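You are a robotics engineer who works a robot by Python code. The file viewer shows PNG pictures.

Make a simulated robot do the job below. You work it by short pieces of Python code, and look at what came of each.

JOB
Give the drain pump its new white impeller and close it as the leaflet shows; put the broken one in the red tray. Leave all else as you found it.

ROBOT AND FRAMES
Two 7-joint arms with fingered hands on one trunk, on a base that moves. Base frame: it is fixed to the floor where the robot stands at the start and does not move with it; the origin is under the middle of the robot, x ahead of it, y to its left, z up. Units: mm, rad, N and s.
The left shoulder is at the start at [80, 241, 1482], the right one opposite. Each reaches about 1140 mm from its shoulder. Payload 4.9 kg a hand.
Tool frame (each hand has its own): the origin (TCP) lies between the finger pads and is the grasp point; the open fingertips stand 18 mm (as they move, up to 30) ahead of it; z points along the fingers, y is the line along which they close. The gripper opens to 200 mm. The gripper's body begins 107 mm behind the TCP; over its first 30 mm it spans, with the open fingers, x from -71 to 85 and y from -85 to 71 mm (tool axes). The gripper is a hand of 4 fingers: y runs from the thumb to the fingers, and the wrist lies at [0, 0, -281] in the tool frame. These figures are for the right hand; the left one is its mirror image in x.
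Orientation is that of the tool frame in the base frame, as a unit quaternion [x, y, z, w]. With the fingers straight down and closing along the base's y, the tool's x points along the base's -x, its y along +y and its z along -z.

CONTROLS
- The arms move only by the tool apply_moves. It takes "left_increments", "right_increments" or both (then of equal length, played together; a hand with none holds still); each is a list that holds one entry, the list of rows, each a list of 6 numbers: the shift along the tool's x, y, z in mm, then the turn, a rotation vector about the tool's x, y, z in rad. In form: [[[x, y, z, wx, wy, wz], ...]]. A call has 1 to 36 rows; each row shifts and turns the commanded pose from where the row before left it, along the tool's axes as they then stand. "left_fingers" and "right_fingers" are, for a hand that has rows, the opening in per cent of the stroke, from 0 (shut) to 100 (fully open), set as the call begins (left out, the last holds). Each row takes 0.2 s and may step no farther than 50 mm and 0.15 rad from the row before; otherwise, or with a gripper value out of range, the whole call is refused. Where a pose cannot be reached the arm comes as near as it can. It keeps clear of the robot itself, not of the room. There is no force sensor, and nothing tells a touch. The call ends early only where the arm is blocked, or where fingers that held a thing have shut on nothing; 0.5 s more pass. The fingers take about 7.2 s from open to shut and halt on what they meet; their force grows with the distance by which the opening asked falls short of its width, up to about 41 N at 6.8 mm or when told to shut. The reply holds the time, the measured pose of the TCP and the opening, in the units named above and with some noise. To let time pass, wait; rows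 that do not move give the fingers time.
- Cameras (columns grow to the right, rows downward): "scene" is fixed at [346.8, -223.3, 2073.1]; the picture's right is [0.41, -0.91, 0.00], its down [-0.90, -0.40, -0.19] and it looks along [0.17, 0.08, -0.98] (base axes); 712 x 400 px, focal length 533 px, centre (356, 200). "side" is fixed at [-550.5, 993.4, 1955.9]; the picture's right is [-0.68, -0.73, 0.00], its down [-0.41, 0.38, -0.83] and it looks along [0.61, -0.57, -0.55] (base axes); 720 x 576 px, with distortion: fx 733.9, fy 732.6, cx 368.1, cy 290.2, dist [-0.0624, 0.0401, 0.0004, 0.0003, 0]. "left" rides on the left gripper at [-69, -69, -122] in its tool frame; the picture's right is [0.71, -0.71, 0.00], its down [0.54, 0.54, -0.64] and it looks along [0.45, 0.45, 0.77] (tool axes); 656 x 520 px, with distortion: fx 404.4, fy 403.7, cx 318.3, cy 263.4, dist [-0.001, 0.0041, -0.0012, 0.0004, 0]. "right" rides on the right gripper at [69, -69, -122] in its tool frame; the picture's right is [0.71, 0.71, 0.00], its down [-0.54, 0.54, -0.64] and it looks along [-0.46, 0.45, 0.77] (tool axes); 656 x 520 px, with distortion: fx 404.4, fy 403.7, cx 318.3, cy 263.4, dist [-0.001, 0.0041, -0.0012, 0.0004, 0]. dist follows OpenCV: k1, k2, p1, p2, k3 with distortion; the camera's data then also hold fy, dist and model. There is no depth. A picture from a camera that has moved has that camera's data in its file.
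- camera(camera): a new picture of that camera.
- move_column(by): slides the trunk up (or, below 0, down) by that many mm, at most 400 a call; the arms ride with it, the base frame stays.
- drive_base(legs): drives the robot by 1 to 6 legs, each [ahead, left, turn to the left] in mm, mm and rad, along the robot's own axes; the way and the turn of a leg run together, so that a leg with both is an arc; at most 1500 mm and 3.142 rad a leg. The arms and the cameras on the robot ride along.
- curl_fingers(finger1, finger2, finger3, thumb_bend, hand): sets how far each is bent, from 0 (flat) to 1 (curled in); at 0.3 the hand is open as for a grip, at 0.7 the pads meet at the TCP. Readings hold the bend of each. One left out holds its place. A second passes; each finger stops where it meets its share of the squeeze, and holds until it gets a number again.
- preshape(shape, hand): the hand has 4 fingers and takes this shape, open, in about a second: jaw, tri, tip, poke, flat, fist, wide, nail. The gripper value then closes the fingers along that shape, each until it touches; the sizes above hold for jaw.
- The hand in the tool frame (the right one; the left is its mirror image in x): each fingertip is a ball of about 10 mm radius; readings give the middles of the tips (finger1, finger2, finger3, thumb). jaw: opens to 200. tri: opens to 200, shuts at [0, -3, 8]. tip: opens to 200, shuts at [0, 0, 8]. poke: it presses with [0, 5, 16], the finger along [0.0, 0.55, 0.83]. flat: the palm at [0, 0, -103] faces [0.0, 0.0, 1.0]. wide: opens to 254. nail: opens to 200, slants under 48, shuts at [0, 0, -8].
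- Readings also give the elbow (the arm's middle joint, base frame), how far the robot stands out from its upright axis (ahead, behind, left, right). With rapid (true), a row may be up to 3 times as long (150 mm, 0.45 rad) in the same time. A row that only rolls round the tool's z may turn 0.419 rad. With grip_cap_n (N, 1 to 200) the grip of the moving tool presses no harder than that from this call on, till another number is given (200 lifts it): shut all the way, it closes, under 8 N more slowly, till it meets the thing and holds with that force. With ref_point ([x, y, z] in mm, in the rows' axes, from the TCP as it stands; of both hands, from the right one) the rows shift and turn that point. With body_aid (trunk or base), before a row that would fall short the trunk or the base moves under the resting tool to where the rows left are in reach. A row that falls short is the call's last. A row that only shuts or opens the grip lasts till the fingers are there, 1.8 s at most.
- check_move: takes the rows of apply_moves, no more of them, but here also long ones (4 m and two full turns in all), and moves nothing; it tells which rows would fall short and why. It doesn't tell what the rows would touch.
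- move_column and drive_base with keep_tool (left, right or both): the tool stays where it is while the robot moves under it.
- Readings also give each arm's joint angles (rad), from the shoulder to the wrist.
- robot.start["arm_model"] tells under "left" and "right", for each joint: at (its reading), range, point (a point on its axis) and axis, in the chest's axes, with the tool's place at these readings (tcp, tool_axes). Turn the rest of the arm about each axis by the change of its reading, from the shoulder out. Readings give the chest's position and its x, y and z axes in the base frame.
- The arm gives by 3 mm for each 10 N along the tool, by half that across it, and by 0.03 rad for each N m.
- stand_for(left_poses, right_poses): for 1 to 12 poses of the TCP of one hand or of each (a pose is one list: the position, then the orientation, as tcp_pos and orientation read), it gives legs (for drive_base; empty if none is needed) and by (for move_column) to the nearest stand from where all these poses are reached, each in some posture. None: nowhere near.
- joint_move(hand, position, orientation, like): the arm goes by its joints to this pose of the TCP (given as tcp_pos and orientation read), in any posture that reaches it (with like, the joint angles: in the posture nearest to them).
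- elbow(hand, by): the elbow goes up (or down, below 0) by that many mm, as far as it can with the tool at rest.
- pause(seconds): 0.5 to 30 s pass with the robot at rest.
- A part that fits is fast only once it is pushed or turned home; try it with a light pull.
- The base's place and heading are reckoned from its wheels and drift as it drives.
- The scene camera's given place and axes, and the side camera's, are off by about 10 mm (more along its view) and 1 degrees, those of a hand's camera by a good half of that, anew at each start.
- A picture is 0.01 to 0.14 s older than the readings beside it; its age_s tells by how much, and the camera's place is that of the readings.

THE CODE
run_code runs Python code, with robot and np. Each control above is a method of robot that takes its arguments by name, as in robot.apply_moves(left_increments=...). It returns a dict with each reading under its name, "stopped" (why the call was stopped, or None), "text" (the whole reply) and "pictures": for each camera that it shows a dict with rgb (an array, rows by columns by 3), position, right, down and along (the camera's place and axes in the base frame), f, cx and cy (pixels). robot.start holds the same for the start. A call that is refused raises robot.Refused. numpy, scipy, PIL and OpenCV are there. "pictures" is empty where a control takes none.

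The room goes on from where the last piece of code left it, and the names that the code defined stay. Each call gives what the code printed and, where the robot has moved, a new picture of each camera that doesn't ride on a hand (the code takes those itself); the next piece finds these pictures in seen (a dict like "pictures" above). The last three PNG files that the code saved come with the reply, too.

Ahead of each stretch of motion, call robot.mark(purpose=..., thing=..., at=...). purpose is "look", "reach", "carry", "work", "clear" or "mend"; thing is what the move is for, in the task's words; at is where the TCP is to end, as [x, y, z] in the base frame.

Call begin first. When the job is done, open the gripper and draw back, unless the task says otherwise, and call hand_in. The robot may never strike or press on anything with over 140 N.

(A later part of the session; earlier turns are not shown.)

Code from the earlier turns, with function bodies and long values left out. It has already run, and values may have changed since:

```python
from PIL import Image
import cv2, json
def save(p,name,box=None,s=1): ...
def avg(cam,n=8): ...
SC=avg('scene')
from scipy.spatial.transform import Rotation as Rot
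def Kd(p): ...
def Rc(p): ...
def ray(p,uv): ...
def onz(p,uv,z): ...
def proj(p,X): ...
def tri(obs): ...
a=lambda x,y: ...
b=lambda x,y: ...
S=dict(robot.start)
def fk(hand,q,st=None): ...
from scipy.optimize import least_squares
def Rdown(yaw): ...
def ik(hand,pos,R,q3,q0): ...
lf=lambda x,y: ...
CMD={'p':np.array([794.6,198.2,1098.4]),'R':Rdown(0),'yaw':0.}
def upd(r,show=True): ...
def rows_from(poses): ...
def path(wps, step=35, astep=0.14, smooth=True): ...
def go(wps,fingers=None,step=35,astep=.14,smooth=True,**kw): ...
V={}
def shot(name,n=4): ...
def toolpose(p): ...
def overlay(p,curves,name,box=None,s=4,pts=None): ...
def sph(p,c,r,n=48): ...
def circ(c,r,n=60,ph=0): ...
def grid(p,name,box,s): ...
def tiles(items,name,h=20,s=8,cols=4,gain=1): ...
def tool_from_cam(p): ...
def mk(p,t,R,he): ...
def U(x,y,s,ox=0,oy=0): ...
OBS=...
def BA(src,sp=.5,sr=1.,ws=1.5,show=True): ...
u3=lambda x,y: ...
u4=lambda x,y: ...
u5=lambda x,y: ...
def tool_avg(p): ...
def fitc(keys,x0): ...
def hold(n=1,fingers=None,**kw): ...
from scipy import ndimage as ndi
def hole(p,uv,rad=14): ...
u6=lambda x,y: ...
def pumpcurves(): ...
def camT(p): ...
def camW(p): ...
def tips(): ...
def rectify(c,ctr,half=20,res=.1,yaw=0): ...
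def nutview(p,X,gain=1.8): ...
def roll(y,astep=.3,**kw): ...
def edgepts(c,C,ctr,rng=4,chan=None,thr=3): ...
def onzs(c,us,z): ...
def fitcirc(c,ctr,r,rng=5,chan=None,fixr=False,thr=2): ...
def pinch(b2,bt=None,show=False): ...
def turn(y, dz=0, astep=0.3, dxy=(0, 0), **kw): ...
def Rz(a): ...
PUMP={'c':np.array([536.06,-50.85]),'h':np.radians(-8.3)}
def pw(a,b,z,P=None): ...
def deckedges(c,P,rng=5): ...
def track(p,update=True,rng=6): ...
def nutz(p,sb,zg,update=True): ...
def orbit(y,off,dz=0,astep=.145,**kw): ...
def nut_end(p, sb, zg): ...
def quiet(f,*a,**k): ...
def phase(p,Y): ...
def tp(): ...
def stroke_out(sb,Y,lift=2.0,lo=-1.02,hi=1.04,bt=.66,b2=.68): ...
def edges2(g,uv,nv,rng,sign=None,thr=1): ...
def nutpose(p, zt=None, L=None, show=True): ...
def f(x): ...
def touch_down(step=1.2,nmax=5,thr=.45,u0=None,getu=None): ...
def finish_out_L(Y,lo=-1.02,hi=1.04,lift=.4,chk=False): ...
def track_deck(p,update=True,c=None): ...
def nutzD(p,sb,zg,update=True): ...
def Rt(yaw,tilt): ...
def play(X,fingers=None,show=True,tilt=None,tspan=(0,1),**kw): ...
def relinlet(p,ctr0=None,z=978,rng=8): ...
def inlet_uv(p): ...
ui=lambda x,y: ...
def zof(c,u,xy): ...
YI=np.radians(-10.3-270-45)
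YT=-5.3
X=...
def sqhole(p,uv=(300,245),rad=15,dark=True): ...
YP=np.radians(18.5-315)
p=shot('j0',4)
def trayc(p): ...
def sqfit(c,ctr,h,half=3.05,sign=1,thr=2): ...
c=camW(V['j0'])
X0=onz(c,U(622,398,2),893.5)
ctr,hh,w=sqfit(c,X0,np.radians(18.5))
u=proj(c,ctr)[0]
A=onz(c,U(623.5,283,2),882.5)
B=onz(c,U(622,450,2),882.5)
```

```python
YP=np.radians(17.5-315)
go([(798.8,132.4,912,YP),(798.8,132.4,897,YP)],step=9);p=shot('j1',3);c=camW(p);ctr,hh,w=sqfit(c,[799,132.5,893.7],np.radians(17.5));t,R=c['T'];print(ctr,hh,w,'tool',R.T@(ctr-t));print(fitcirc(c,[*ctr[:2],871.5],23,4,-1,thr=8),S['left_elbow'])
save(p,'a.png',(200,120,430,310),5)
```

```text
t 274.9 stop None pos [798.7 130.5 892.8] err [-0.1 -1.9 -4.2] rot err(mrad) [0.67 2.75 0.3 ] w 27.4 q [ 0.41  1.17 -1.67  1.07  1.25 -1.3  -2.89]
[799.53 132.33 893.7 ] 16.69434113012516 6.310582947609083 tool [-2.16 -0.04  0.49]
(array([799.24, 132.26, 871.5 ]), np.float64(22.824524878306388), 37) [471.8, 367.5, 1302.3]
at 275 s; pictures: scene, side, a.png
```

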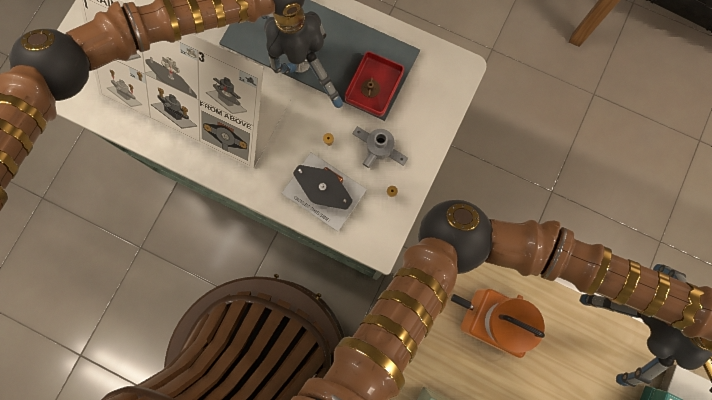

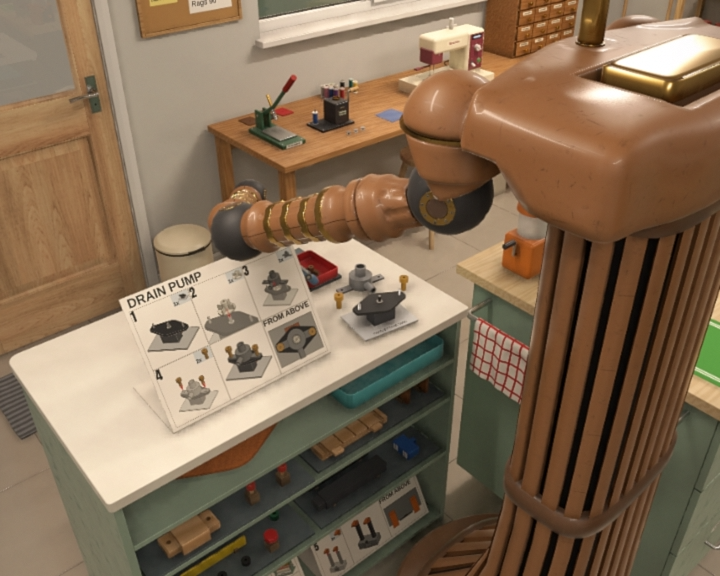

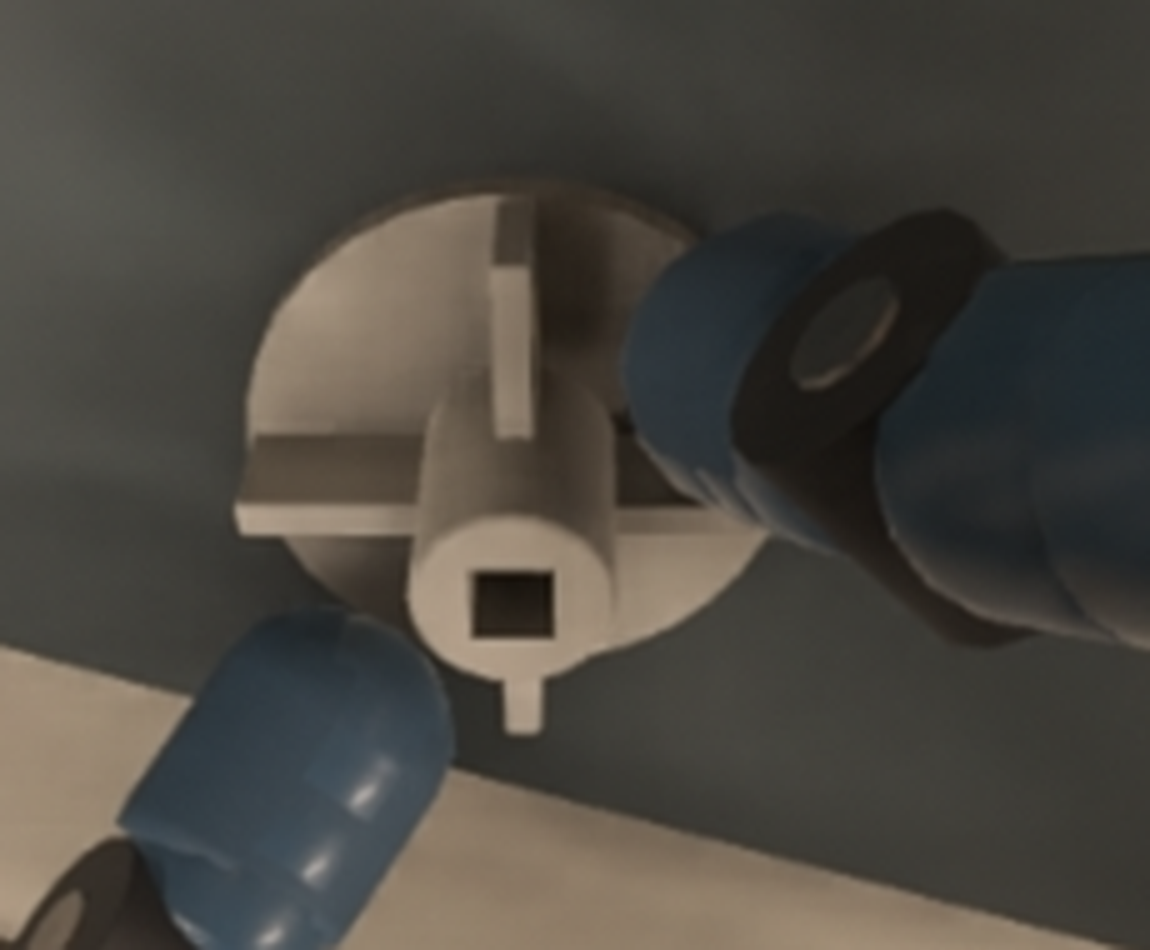

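```python
d=CMD['R']@np.array([-1.9,-.3,-.8]);play([np.r_[CMD['p']+d,YP]])
p=shot('j1',2);c=camW(p);ctr,hh,w=sqfit(c,[799,132.5,893.7],np.radians(17.5));t,R=c['T'];e=R.T@(ctr-t);print(e)
if abs(e[0])<1.1:
    hold(1,0,grip_cap_n=18);tips();p=shot('j2',3);save(p,'b.png',(200,120,430,310),5)
    robot.mark(purpose='carry',thing='new white impeller',at=[536,-49,966])
    x,y,z=CMD['p']
    go([(x,y,z+25,YP),(x-5,y-40,965,YP-.05),(760,-30,985,-5.4),(640,-60,985,YI),(560,-52,982,YI),(536.2,-49.2,975,YI)],step=24);tips()
    p=shot('j3',6);save(p,'a.png',(130,40,490,340),3.5)
```

```text
t 275.3 stop None pos [801.6 133.9 894.4] err [ 1.66 -0.05 -3.4 ] rot err(mrad) [-0.37  4.46  0.3 ] w 27.4 q [ 0.41  1.17 -1.67  1.06  1.25 -1.3  -2.9 ]
[-0.34  0.47  0.52]
t 276.8 stop None pos [801.2 134.4 894.8] err [ 1.26  0.45 -3.  ] rot err(mrad) [0.67 2.75 0.3 ] w 10.4 q [ 0.41  1.17 -1.67  1.07  1.25 -1.3  -2.9 ]
   tips [[-133.4, 0.0, -3.6], [-0.6, 13.2, 8.3], [131.5, -0.2, -2.5], [0.0, -14.7, 8.6]] [0.14, 0.68, 0.14, 0.67] tip
t 281.3 stop None pos [535.8 -48.1 973.7] err [-0.4  1.1 -1.3] rot err(mrad) [1.31 2.5  5.63] w 10.1 q [ 0.39  1.19 -1.78  1.86  1.14 -1.49 -2.57]
   tips [[-116.8, 0.5, 6.0], [0.3, 15.0, 9.7], [117.2, 0.2, 6.6], [0.0, -14.7, 8.6]] [0.26, 0.68, 0.26, 0.68] tip
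at 281 s; pictures: scene, side, b.png, a.png
```

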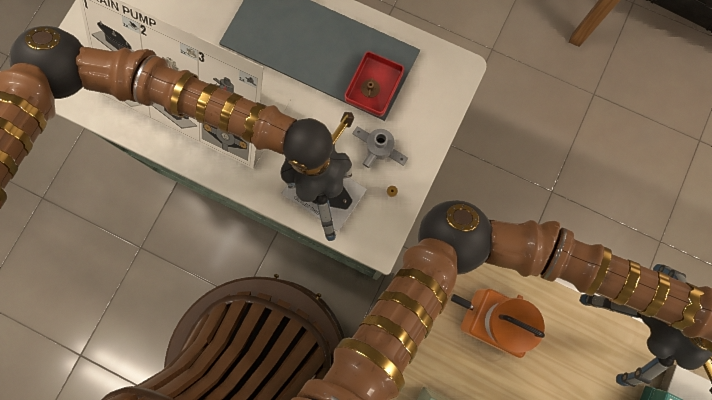

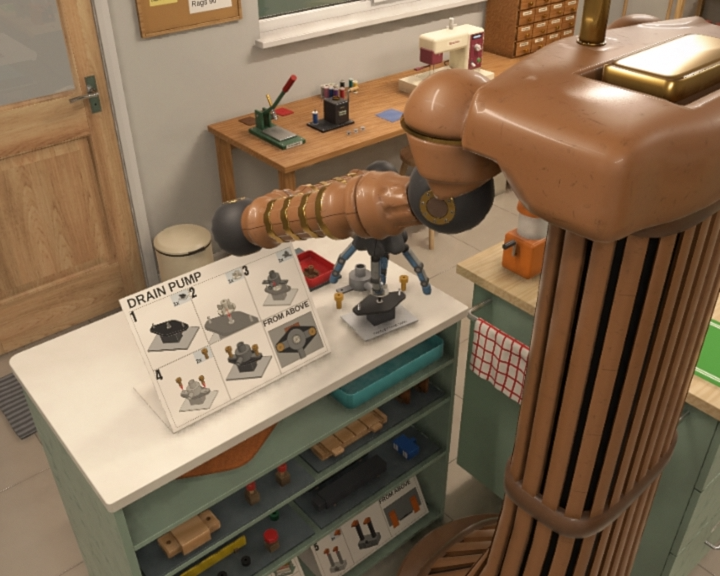

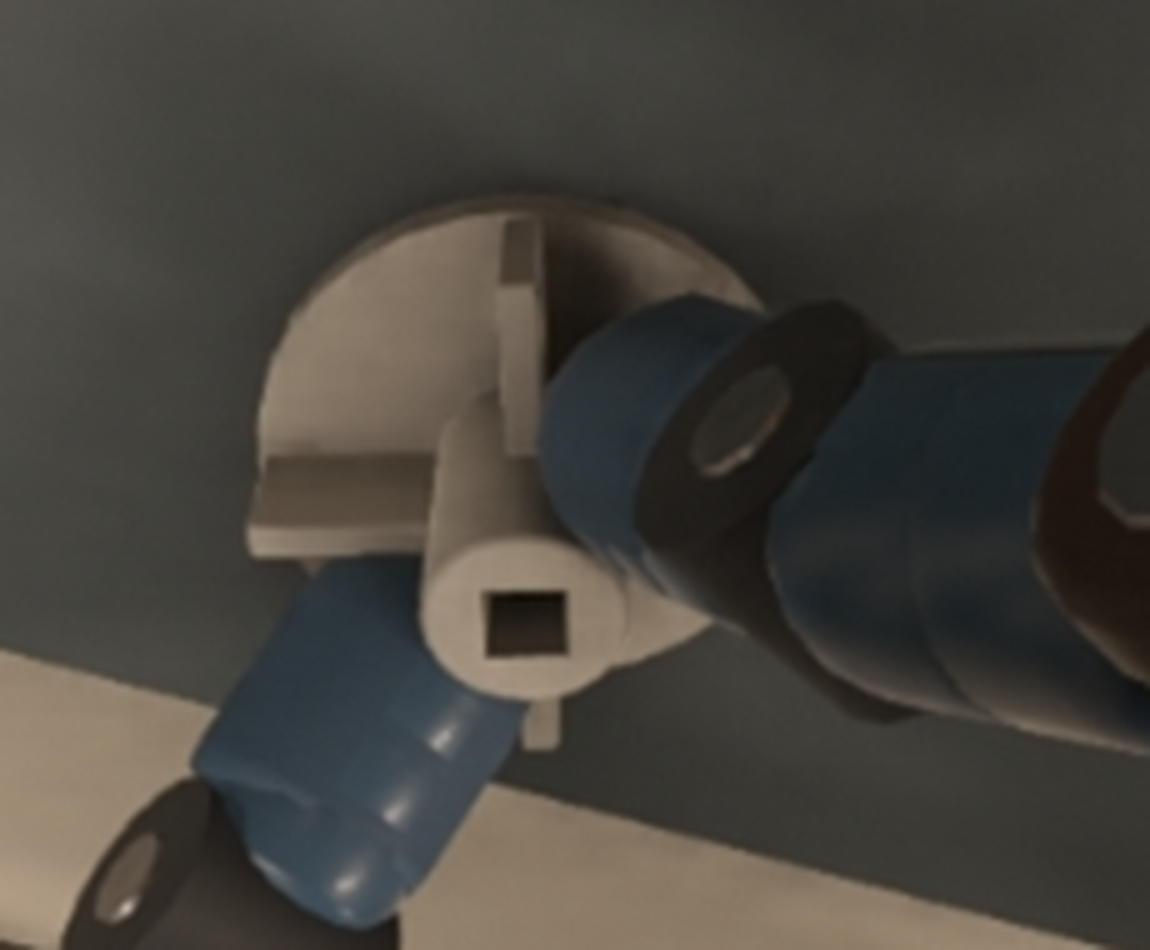

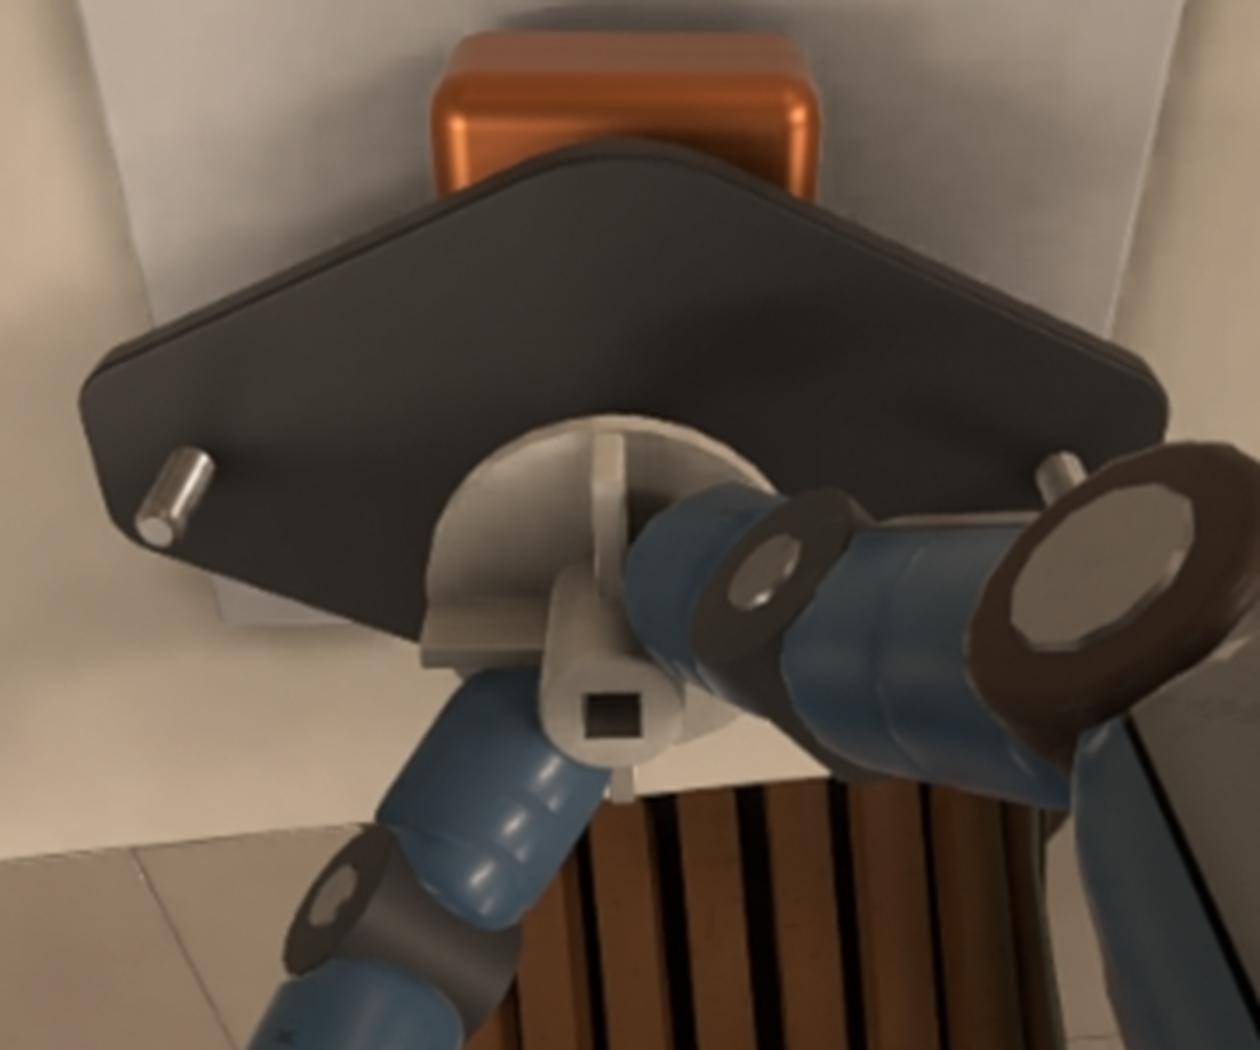

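```python
# pump edge model, in the pump's frame: (point A, point B, outward normal, z), with a calibrated offset each
def mkline(A,B,z):
    A=np.array(A,float);B=np.array(B,float);d=(B-A)/np.linalg.norm(B-A);n=np.array([d[1],-d[0]]);n=n if n@A>0 else -n;return dict(A=A,B=B,n=n,z=z)
la=lambda b,i=26.45:i-.433*(abs(b)-40)
LN={'nL':mkline((la(18),18),(la(64),64),913),'nR':mkline((la(18),-18),(la(64),-64),913),
    'fL':mkline((-la(18),18),(-la(64),64),918.5),'fR':mkline((-la(18),-18),(-la(64),-64),918.5),
    'eL':mkline((-6,74),(6,74),918.5),'eR':mkline((-6,-74),(6,-74),918.5)}
OFF={'n':0.,'f':0.,'e':0.}
def pumpedges(c,P,rng=4):
    g=ndi.gaussian_filter(c['rgb'].astype(float).mean(2),.6);out={}
    for k,l in LN.items():
        ns=40 if k[0]!='e' else 14
        C=np.array([pw(*(l['A']+(l['B']-l['A'])*s+l['n']*OFF[k[0]]),l['z'],P) for s in np.linspace(0,1,ns)]);n=Rz(P['h'])@np.r_[l['n'],0]
        uv=proj(c,C);nv=proj(c,C+n*.1)-uv;nv/=np.linalg.norm(nv,axis=1)[:,None];keep=[]
        for u,d in zip(uv,nv):
            e=edges2(g,[u],[d],rng,1,10)
            if len(e):
                e=e[0];i=c['rgb'][int(round(e[1]-3*d[1])),int(round(e[0]-3*d[0]))].astype(float);o=c['rgb'][int(round(e[1]+3*d[1])),int(round(e[0]+3*d[0]))].astype(float)
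                if i.mean()<80 and i[2]<i[0]+2 and o.mean()>85 and o[0]<1.45*o[2]: keep.append(e)
        if len(keep)>5: out[k]=np.array(keep)
    return out
def adj(c,x):
    # shift the camera in z and tilt it about the TCP
    q=dict(c);R=Rot.from_rotvec([x[1]/1000,x[2]/1000,0]).as_matrix();t=c['T'][0];q['position']=t+R@(c['position']-t)+[0,0,x[0]];q['right'],q['down'],q['along']=(R@Rc(c)).T;q['T']=(t+[0,0,x[0]],R@c['T'][1]);return q
def pres(c,D,x,off):
    q=adj(c,x[3:]);r=[[x[3]/.8,x[4]/2.5,x[5]/2.5]]
    for k,us in D.items():
        l=LN[k];Yy=(onzs(q,us,l['z'])[:,:2]-x[:2])@Rz(x[2])[:2,:2];r.append(((Yy-l['A'])@l['n']-off[k[0]])/.15)
    return np.concatenate(r)
PUMP.update(c=np.array([536.2,-49.0]),h=np.radians(-10.45))
ks=['i1','i2','i3','j3'];cs=[camW(V[k]) for k in ks];Ds=[pumpedges(c,PUMP,6) for c in cs]
for D in Ds: print({k:len(v) for k,v in D.items()})
r=least_squares(lambda x:np.concatenate([pres(c,D,x[2+6*i:8+6*i],{'n':0,'f':x[0],'e':x[1]}) for i,(c,D) in enumerate(zip(cs,Ds))]),[0,0]+[*PUMP['c'],PUMP['h'],0,0,0]*4,loss='cauchy',f_scale=1.5)
OFF.update(f=r.x[0],e=r.x[1]);print(OFF,np.median(abs(r.fun))*.15)
def ptrack(p,update=True):
    c=camW(p);x=np.array([*PUMP['c'],PUMP['h'],0,0,0])
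    for rg in (7,2.5):
        D=pumpedges(adj(c,x[3:]),{'c':x[:2],'h':x[2]},rg);r=least_squares(lambda x:pres(c,D,x,OFF),x,loss='cauchy',f_scale=1.5);x=r.x
    P={'c':x[:2],'h':x[2]}
    if update: PUMP.update(P)
    print('   pump',x[:2],'h %.2f'%np.degrees(x[2]),'adj',x[3:],{k:len(v) for k,v in D.items()},'e %.3f'%(np.median(abs(r.fun))*.15));return adj(c,x[3:]),P
def discfit(c,ctr,h):
    # the disc's outline on the side where its top edge is the silhouette, and its near lower edge
    g=ndi.gaussian_filter(c['rgb'][...,0].astype(float),.6);ctr=np.array(ctr,float);r=23
    for rg in (4,2):
        a=h+np.radians(np.linspace(72,88,10));C=ctr+r*np.c_[np.cos(a),np.sin(a),0*a];uv=proj(c,C);u1=edges2(g,uv,uv-proj(c,ctr),rg,-1,1.5)
        a=h+np.radians(np.linspace(-38,60,40));C=ctr+r*np.c_[np.cos(a),np.sin(a),0*a]-[0,0,2];uv=proj(c,C);u2=edges2(g,uv,uv-proj(c,ctr),rg,-1,1.5)
        X=np.vstack([onzs(c,u1,ctr[2]),onzs(c,u2,ctr[2]-2)])[:,:2];x=least_squares(lambda x:np.linalg.norm(X-x,axis=1)-23,ctr[:2],loss='cauchy',f_scale=.1);ctr[:2]=x.x
    xr=least_squares(lambda x:np.linalg.norm(X-x[:2],axis=1)-x[2],[*ctr[:2],23],loss='cauchy',f_scale=.1).x
    return ctr,xr[2],np.median(abs(x.fun))
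def imp(p,dz=None,z=None,update=True):
    c,P=ptrack(p,update);t,R=c['T'];z=z if z is not None else t[2]-dz
    X0=onz(c,sqhole(p,(302,244)),z);top,hh,w=sqfit(c,X0,P['h']);dc,rr,e=discfit(c,top-[0,0,22],P['h']);Rp=Rz(P['h'])[:2,:2]
    print('   hub z %.2f (tcp %.2f)'%(z,t[2]),'top',(top[:2]-P['c'])@Rp,'disc',(dc[:2]-P['c'])@Rp,'dh %.2f'%(hh-np.degrees(P['h'])),'w %.3f r %.2f e %.2f'%(w,rr,e),'uv',proj(c,top)[0],proj(c,dc)[0]);return top,dc,hh,P,c
for k in ['i1','i2']: imp(V[k],z=944,update=False)
imp(V['i3'],dz=1.2,update=False);imp(V['j3'],dz=1.2)
for k in ['j1','j2']:
    c=camW(V[k]);top,hh,w=sqfit(c,onz(c,sqhole(V[k],(303,244)),893.7),np.radians(17.5));dc,rr,e=discfit(c,top-[0,0,22],np.radians(17.5));print(k,c['T'][0][2],(dc-top)@Rz(np.radians(17.5)),w,rr,e,proj(c,top)[0],proj(c,dc)[0])
```

```text
{'nL': 23, 'nR': 18, 'fL': 28, 'fR': 31, 'eL': 14}
{'nL': 23, 'nR': 22, 'fL': 30, 'fR': 9, 'eL': 14}
{'nL': 23, 'nR': 26, 'fL': 31, 'fR': 6, 'eL': 14}
{'nL': 24, 'nR': 25, 'fL': 34, 'eL': 14}
{'n': 0.0, 'f': np.float64(-0.5657910740122114), 'e': np.float64(-1.2066679929456463)} 0.024137774629377162
   pump [536.17 -49.32] h -10.46 adj [0.17 0.15 0.18] {'nL': 23, 'nR': 18, 'fL': 28, 'fR': 27, 'eL': 14} e 0.011
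   hub z 944.00 (tcp 945.77) top [-1.34 -0.13] disc [-2.24  0.11] dh 0.13 w 6.292 r 22.91 e 0.04 uv [303.84 245.01] [304.83 215.09]
   pump [536.27 -49.03] h -10.50 adj [-0.3   0.39  0.22] {'nL': 23, 'nR': 22, 'fL': 30, 'fR': 8, 'eL': 14} e 0.033
   hub z 944.00 (tcp 945.94) top [-1.9   0.54] disc [-1.34  0.41] dh 0.64 w 6.443 r 23.16 e 0.04 uv [300.21 244.62] [302.37 211.87]
   pump [536.2 -48.5] h -10.53 adj [-0.01  0.44  0.2 ] {'nL': 24, 'nR': 26, 'fL': 31, 'fR': 6, 'eL': 14} e 0.006
   hub z 951.08 (tcp 952.28) top [-0.92  1.12] disc [-0.9   0.11] dh -1.11 w 6.249 r 22.69 e 0.10 uv [299.78 244.03] [303.95 212.22]
   pump [536.86 -48.57] h -10.44 adj [-0.05 -0.11  0.19] {'nL': 24, 'nR': 25, 'fL': 28, 'eL': 14} e 0.039
   hub z 972.67 (tcp 973.87) top [-1.42  0.38] disc [-0.89  0.22] dh 1.19 w 6.208 r 22.90 e 0.04 uv [304.46 244.07] [306.19 211.26]
j1 894.218419323863 [ -1.3    0.07 -22.  ] 6.132879361547652 22.859990905777217 0.04971750287877441 [304.62 243.97] [305.92 214.61]
j2 894.60040848019 [ -0.89   0.22 -22.  ] 6.216250007885493 23.016644309252136 0.07212398742203519 [304.71 244.29] [305.65 214.24]
at 281 s; pictures: none, as the robot has not moved
```

```python
YJ=YI-np.radians(.9)
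def imperr(p,dz=1.9):
    top,dc,hh,P,c=imp(p,dz=dz);Rp=Rz(P['h'])[:2,:2];e=(dc[:2]-P['c'])@Rp-np.array([-1.35,.25]);print('   error a,b',e);return Rp@e,c['T'][0][2]
x,y,z=CMD['p'];go([(x,y,964,YJ)],step=4);p=shot('j4',4);e,zt=imperr(p)
```

```text
t 282.5 stop None pos [535.8 -48.8 961.6] err [-0.4  0.4 -2.4] rot err(mrad) [0.   0.   2.96] w 10.1 q [ 0.39  1.18 -1.8   1.85  1.13 -1.47 -2.59]
   pump [535.67 -49.59] h -10.48 adj [ 0.24 -0.2   0.56] {'nL': 22, 'nR': 19, 'fL': 32, 'eL': 14} e 0.036
   hub z 961.20 (tcp 963.10) top [-1.7   0.52] disc [-0.94  0.37] dh 0.29 w 6.246 r 23.05 e 0.04 uv [304.43 244.07] [306.09 211.06]
   error a,b [0.41 0.12]
at 282 s; pictures: scene, side
```

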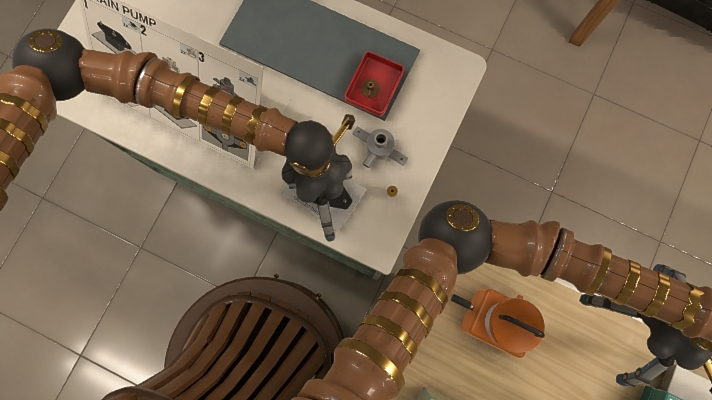

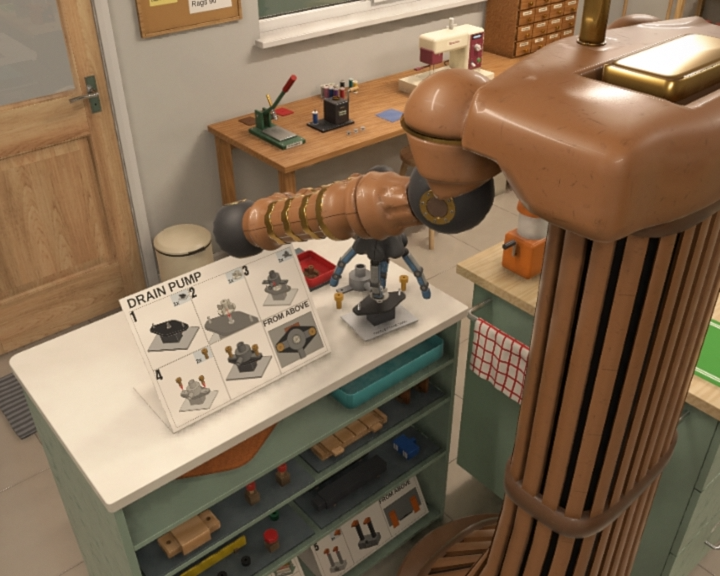

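```python
robot.mark(purpose='work',thing='new white impeller: push onto the shaft',at=[536,-49,945])
x,y,z=CMD['p'];x-=.6*e[0];y-=.6*e[1]
play([(x,y,z-d,YJ) for d in (1.5,3,4.5,6,7)]);p=shot('j5',4);e,zt=imperr(p);tips();save(p,'a.png',(130,40,490,340),3)
```

```text
t 283.7 stop None pos [536.  -49.1 954.9] err [ 0.05  0.13 -2.1 ] rot err(mrad) [1.91 0.58 4.87] w 10.1 q [ 0.39  1.17 -1.81  1.84  1.12 -1.46 -2.6 ]
   pump [536.09 -49.15] h -10.43 adj [ 0.06 -0.07  0.26] {'nL': 24, 'nR': 23, 'fL': 31, 'fR': 6, 'eL': 14} e 0.012
   hub z 953.59 (tcp 955.49) top [-1.49 -0.39] disc [-0.65 -0.23] dh 0.52 w 6.216 r 23.26 e 0.04 uv [304.58 244.16] [305.58 210.97]
   error a,b [ 0.7  -0.48]
   tips [[-116.8, 0.5, 6.0], [0.3, 15.0, 9.7], [117.2, 0.2, 6.6], [0.0, -14.7, 8.6]] [0.26, 0.68, 0.26, 0.68] tip
at 284 s; pictures: scene, side, a.png
```

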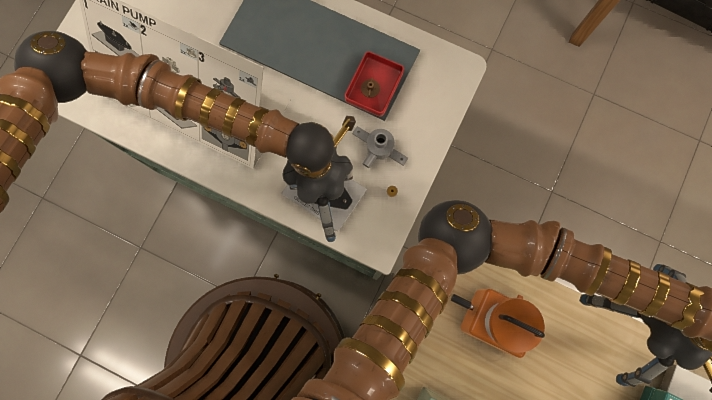

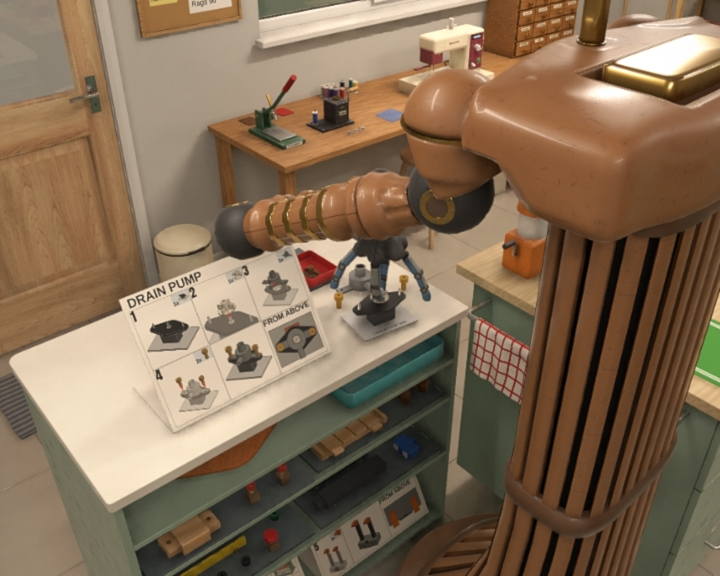

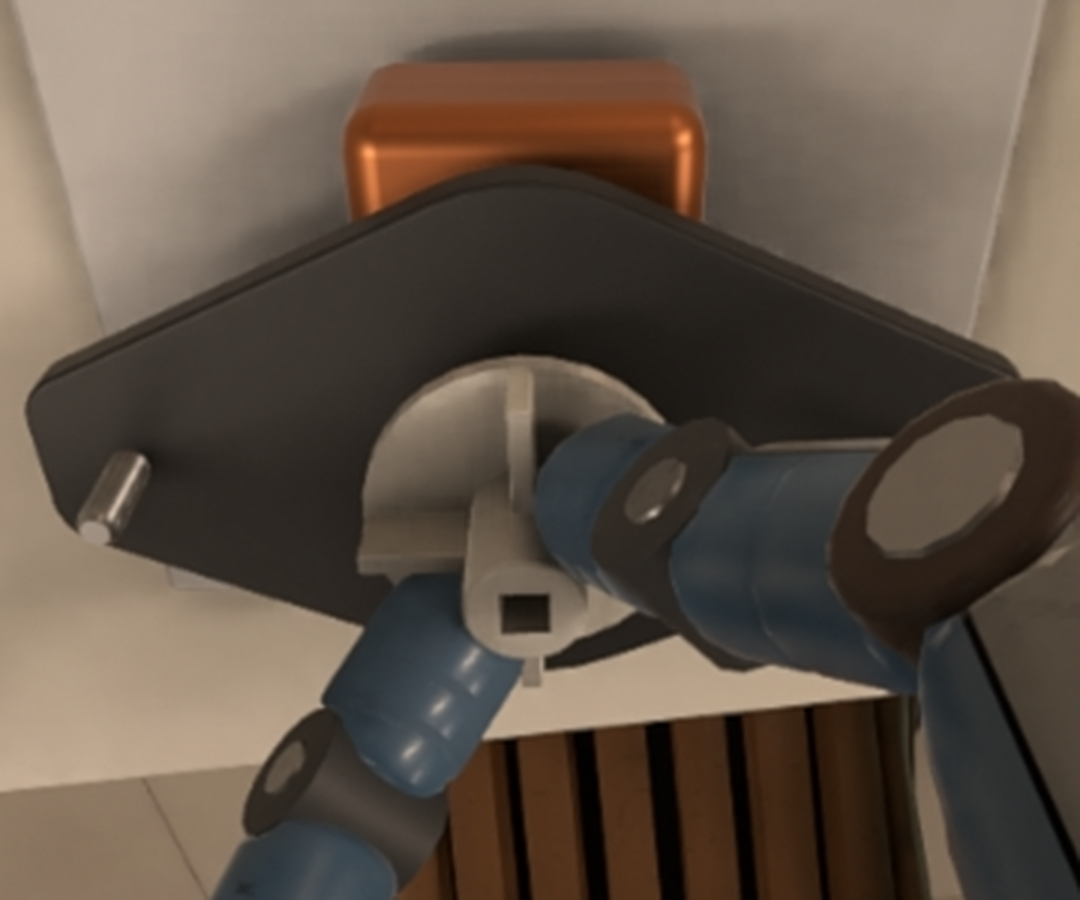

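```python
x,y,z=CMD['p'];x-=.4*e[0];y-=.4*e[1]
play([(x,y,z-d,YJ) for d in (2,4,6,8,9.5,10.5)]);p=shot('j6',4);e,zt=imperr(p);tips();save(p,'a.png',(130,40,490,340),3)
```

```text
t 285.2 stop None pos [536.4 -48.6 945. ] err [ 0.7   0.39 -1.5 ] rot err(mrad) [1.91 0.58 4.87] w 10.1 q [ 0.39  1.16 -1.82  1.82  1.11 -1.45 -2.6 ]
   pump [536.38 -48.65] h -10.41 adj [0.08 0.04 0.26] {'nL': 24, 'nR': 23, 'fL': 29, 'fR': 10, 'eL': 14} e 0.015
   hub z 943.87 (tcp 945.77) top [-1.35 -0.19] disc [-0.63 -0.25] dh 0.34 w 6.301 r 23.21 e 0.06 uv [304.4  244.49] [305.92 211.49]
   error a,b [ 0.72 -0.5 ]
   tips [[-116.8, 0.5, 6.0], [0.3, 15.0, 9.7], [117.2, 0.2, 6.6], [0.0, -14.7, 8.6]] [0.26, 0.68, 0.26, 0.68] tip
at 285 s; pictures: scene, side, a.png
```

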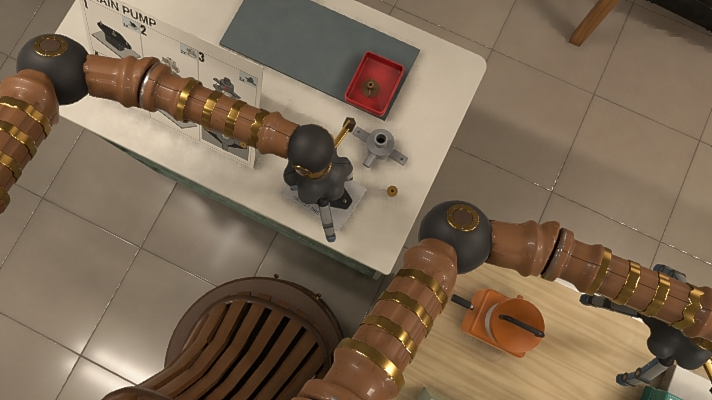

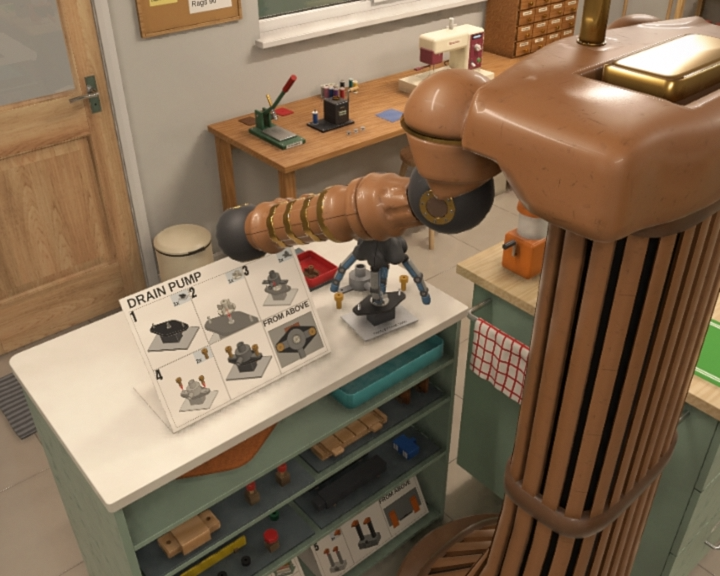

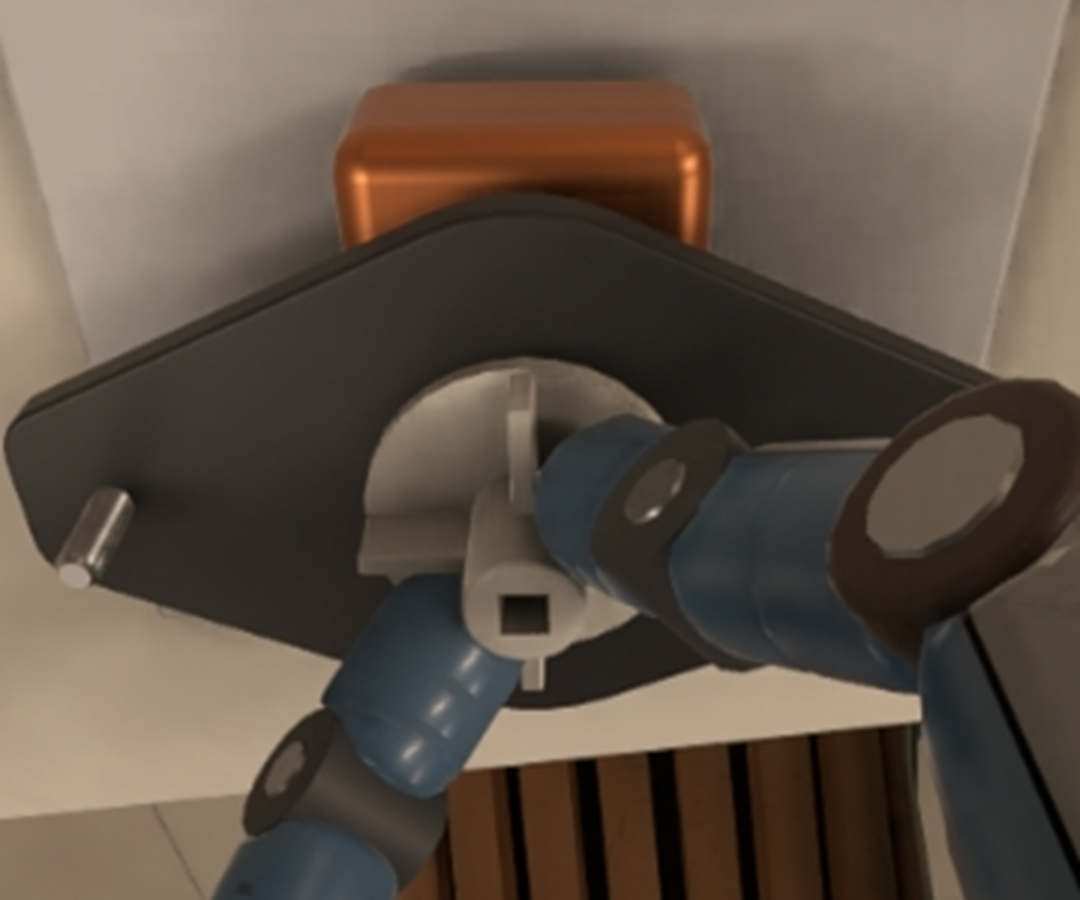

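```python
x,y,z=CMD['p']
play([(x,y,z-d,YJ) for d in (1.5,3,4.5,5.5)]);p=shot('j7',4);imp(p,z=944);tips();save(p,'a.png',(130,40,490,340),3)
```

```text
t 286.1 stop None pos [536.7 -51.1 943.2] err [ 1.   -2.11  2.2 ] rot err(mrad) [ 2.5  -1.33  4.87] w 11.0 q [ 0.39  1.16 -1.82  1.82  1.1  -1.45 -2.6 ]
   pump [536.83 -50.08] h -10.41 adj [ 0.59 -0.07  0.06] {'nL': 24, 'nR': 24, 'fL': 28, 'fR': 11, 'eL': 14} e 0.007
   hub z 944.00 (tcp 943.69) top [-0.96 -0.17] disc [-0.44 -0.23] dh 0.96 w 6.378 r 23.12 e 0.05 uv [303.49 245.95] [305.1  212.86]
   tips [[-116.8, 0.5, 6.0], [0.5, 13.8, 7.8], [117.2, 0.2, 6.6], [-0.2, -14.5, 7.7]] [0.26, 0.68, 0.26, 0.67] tip
at 286 s; pictures: scene, side, a.png
```

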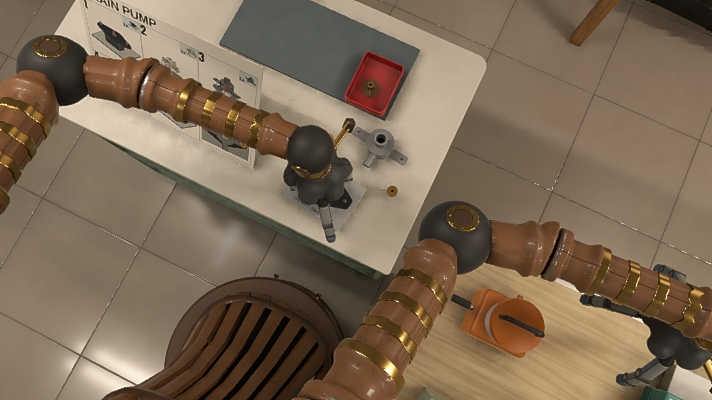

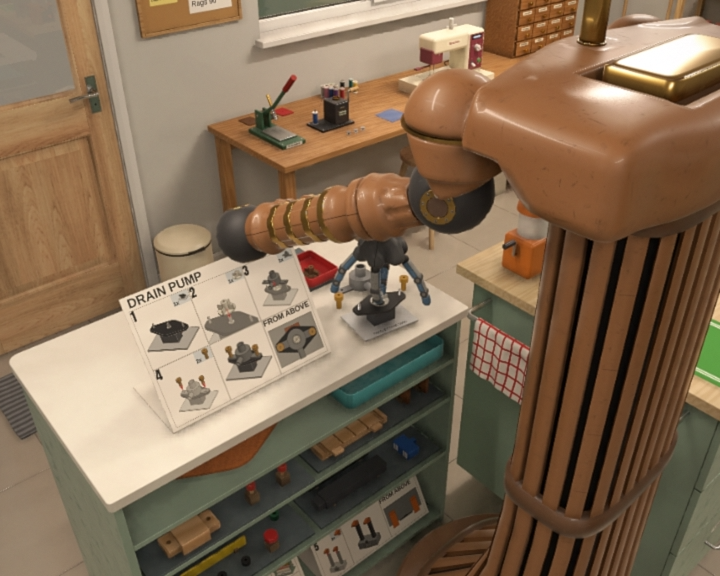

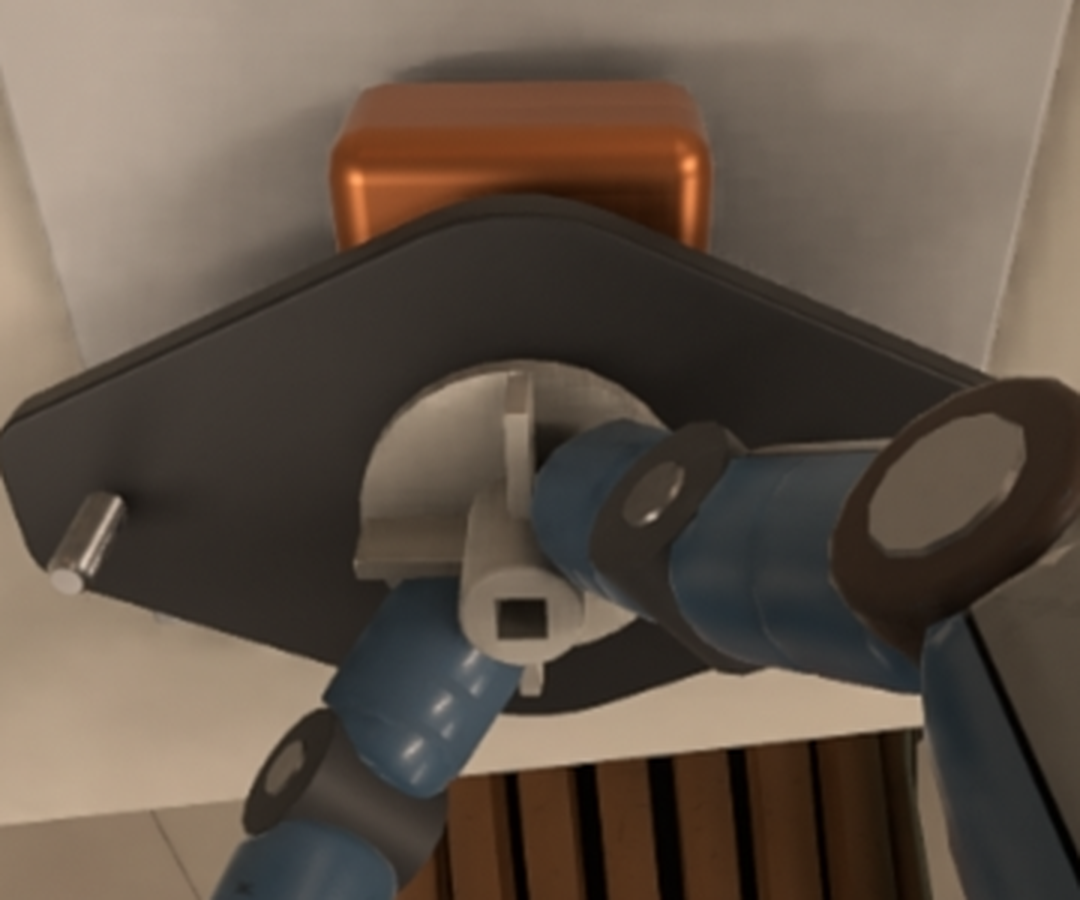

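```python
x,y,z=CMD['p']
play([(x,y,zz,YJ) for zz in (943,945,946.2,947)]);p=shot('j8',4);imp(p,z=944);tips()
```

```text
t 287.4 stop None pos [535.  -50.3 946.7] err [-0.7  -1.31 -0.3 ] rot err(mrad) [0.   0.   4.87] w 9.8 q [ 0.39  1.16 -1.82  1.83  1.1  -1.45 -2.6 ]
   pump [536.23 -49.37] h -10.51 adj [-0.71  0.42  0.34] {'nL': 24, 'nR': 24, 'fL': 29, 'fR': 9, 'eL': 14} e 0.027
   hub z 944.00 (tcp 946.30) top [-2.32  0.55] disc [-2.93  0.86] dh 0.83 w 6.430 r 22.53 e 0.09 uv [303.75 243.68] [304.51 213.5 ]
   tips [[-114.4, -1.0, 7.1], [0.4, 15.6, 8.6], [115.4, 0.2, 7.4], [0.1, -15.1, 7.7]] [0.27, 0.68, 0.26, 0.68] tip
at 287 s; pictures: scene, side
```

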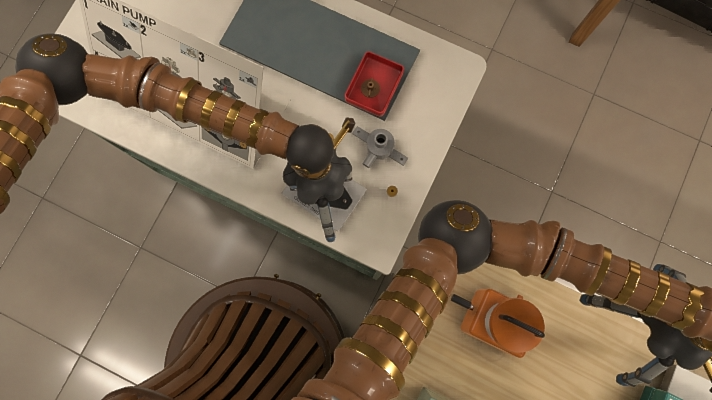

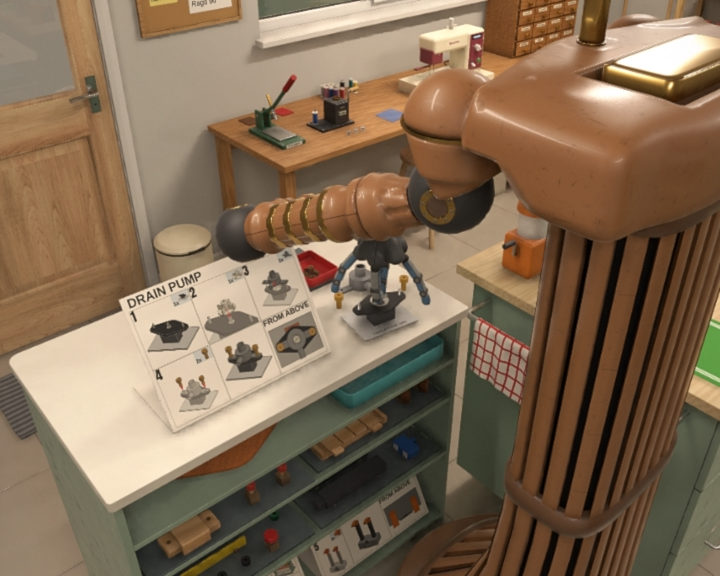

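```python
def vanes(p,z=933):
    c,P=quiet(ptrack,p,False);g=ndi.gaussian_filter(c['rgb'][...,0].astype(float),.5);return c,P
ims=[]
for k in ['i1','i2','j6','j7','j8']:
    c,P=vanes(V[k]);n=520;gg=(np.arange(n)+.5)*.12-31.2;B,A=np.meshgrid(gg[:330],gg)
    X=np.r_[P['c'],0]+np.c_[-A.ravel(),-B.ravel(),np.full(A.size,933.)]@Rz(P['h']).T;uv=proj(c,X).astype(np.float32)
    im=cv2.remap(c['rgb'],uv[:,0].reshape(A.shape),uv[:,1].reshape(A.shape),cv2.INTER_CUBIC).astype(float)*(2.2 if k[0]=='i' else 1.3);im=np.clip(im,0,255).astype(np.uint8)[:,40:]
    for yy in (87,452): im[yy,::4]=(0,255,0)
    ims.append(im)
Image.fromarray(np.hstack(ims)).save('a.png')
```

```text
at 287 s; pictures: a.png
```

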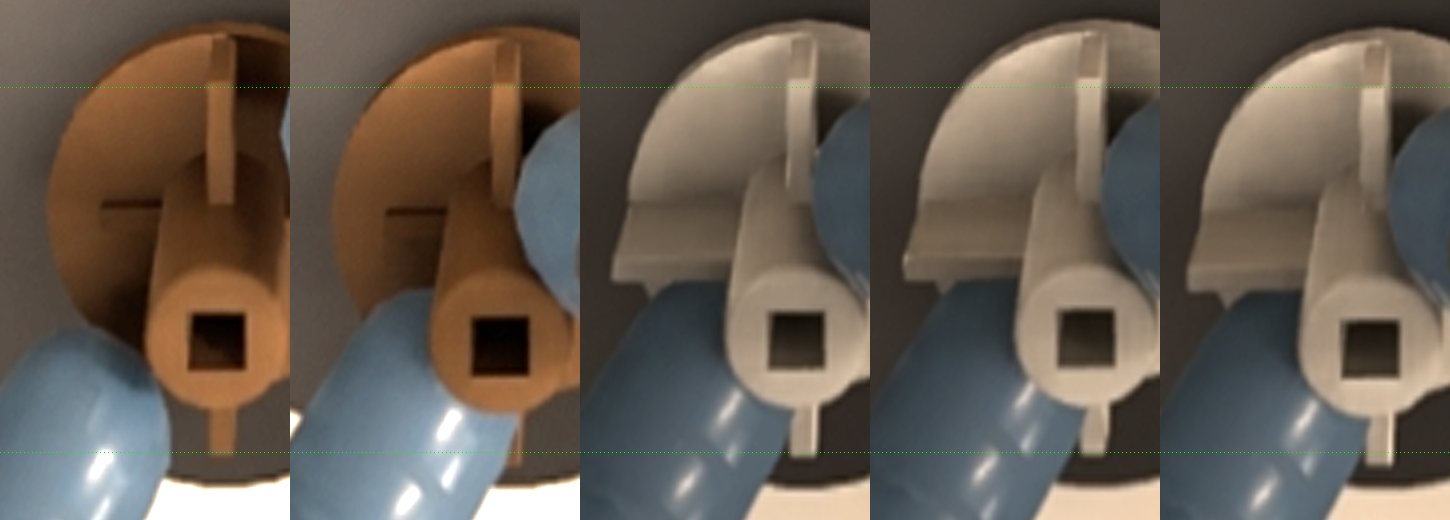

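```python
x,y,z=CMD['p']
play([(x+.3,y-.3,zz,YJ) for zz in (947.8,948.6)]);p=shot('j9',4);imp(p,z=944);tips()
def vstrip(keys,name):
    ims=[]
    for k in keys:
        c,P=vanes(V[k]);n=520;gg=(np.arange(n)+.5)*.12-31.2;B,A=np.meshgrid(gg[:330],gg)
        X=np.r_[P['c'],0]+np.c_[-A.ravel(),-B.ravel(),np.full(A.size,933.)]@Rz(P['h']).T;uv=proj(c,X).astype(np.float32)
        im=cv2.remap(c['rgb'],uv[:,0].reshape(A.shape),uv[:,1].reshape(A.shape),cv2.INTER_CUBIC).astype(float)*(2.2 if k[0]=='i' else 1.3);im=np.clip(im,0,255).astype(np.uint8)[:,40:]
        for yy in (87,452): im[yy,::4]=(0,255,0)
        ims.append(im)
    Image.fromarray(np.hstack(ims)).save(name)
vstrip(['i1','j7','j8','j9'],'a.png')
```

```text
t 288.0 stop None pos [535.1 -50.4 947. ] err [-0.9  -1.11 -1.6 ] rot err(mrad) [0.   0.   4.87] w 9.8 q [ 0.39  1.16 -1.82  1.83  1.11 -1.46 -2.6 ]
   pump [536.03 -49.88] h -10.46 adj [-0.21  0.2   0.57] {'nL': 24, 'nR': 23, 'fL': 29, 'fR': 9, 'eL': 14} e 0.022
   hub z 944.00 (tcp 947.69) top [-3.26  0.08] disc [-3.58  0.59] dh 0.69 w 6.417 r 22.61 e 0.06 uv [303.81 243.88] [304.1  213.41]
   tips [[-115.0, -0.2, 6.6], [0.4, 15.6, 8.6], [115.4, 0.2, 7.4], [0.1, -15.1, 7.7]] [0.26, 0.68, 0.26, 0.68] tip
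at 288 s; pictures: scene, side, a.png
```

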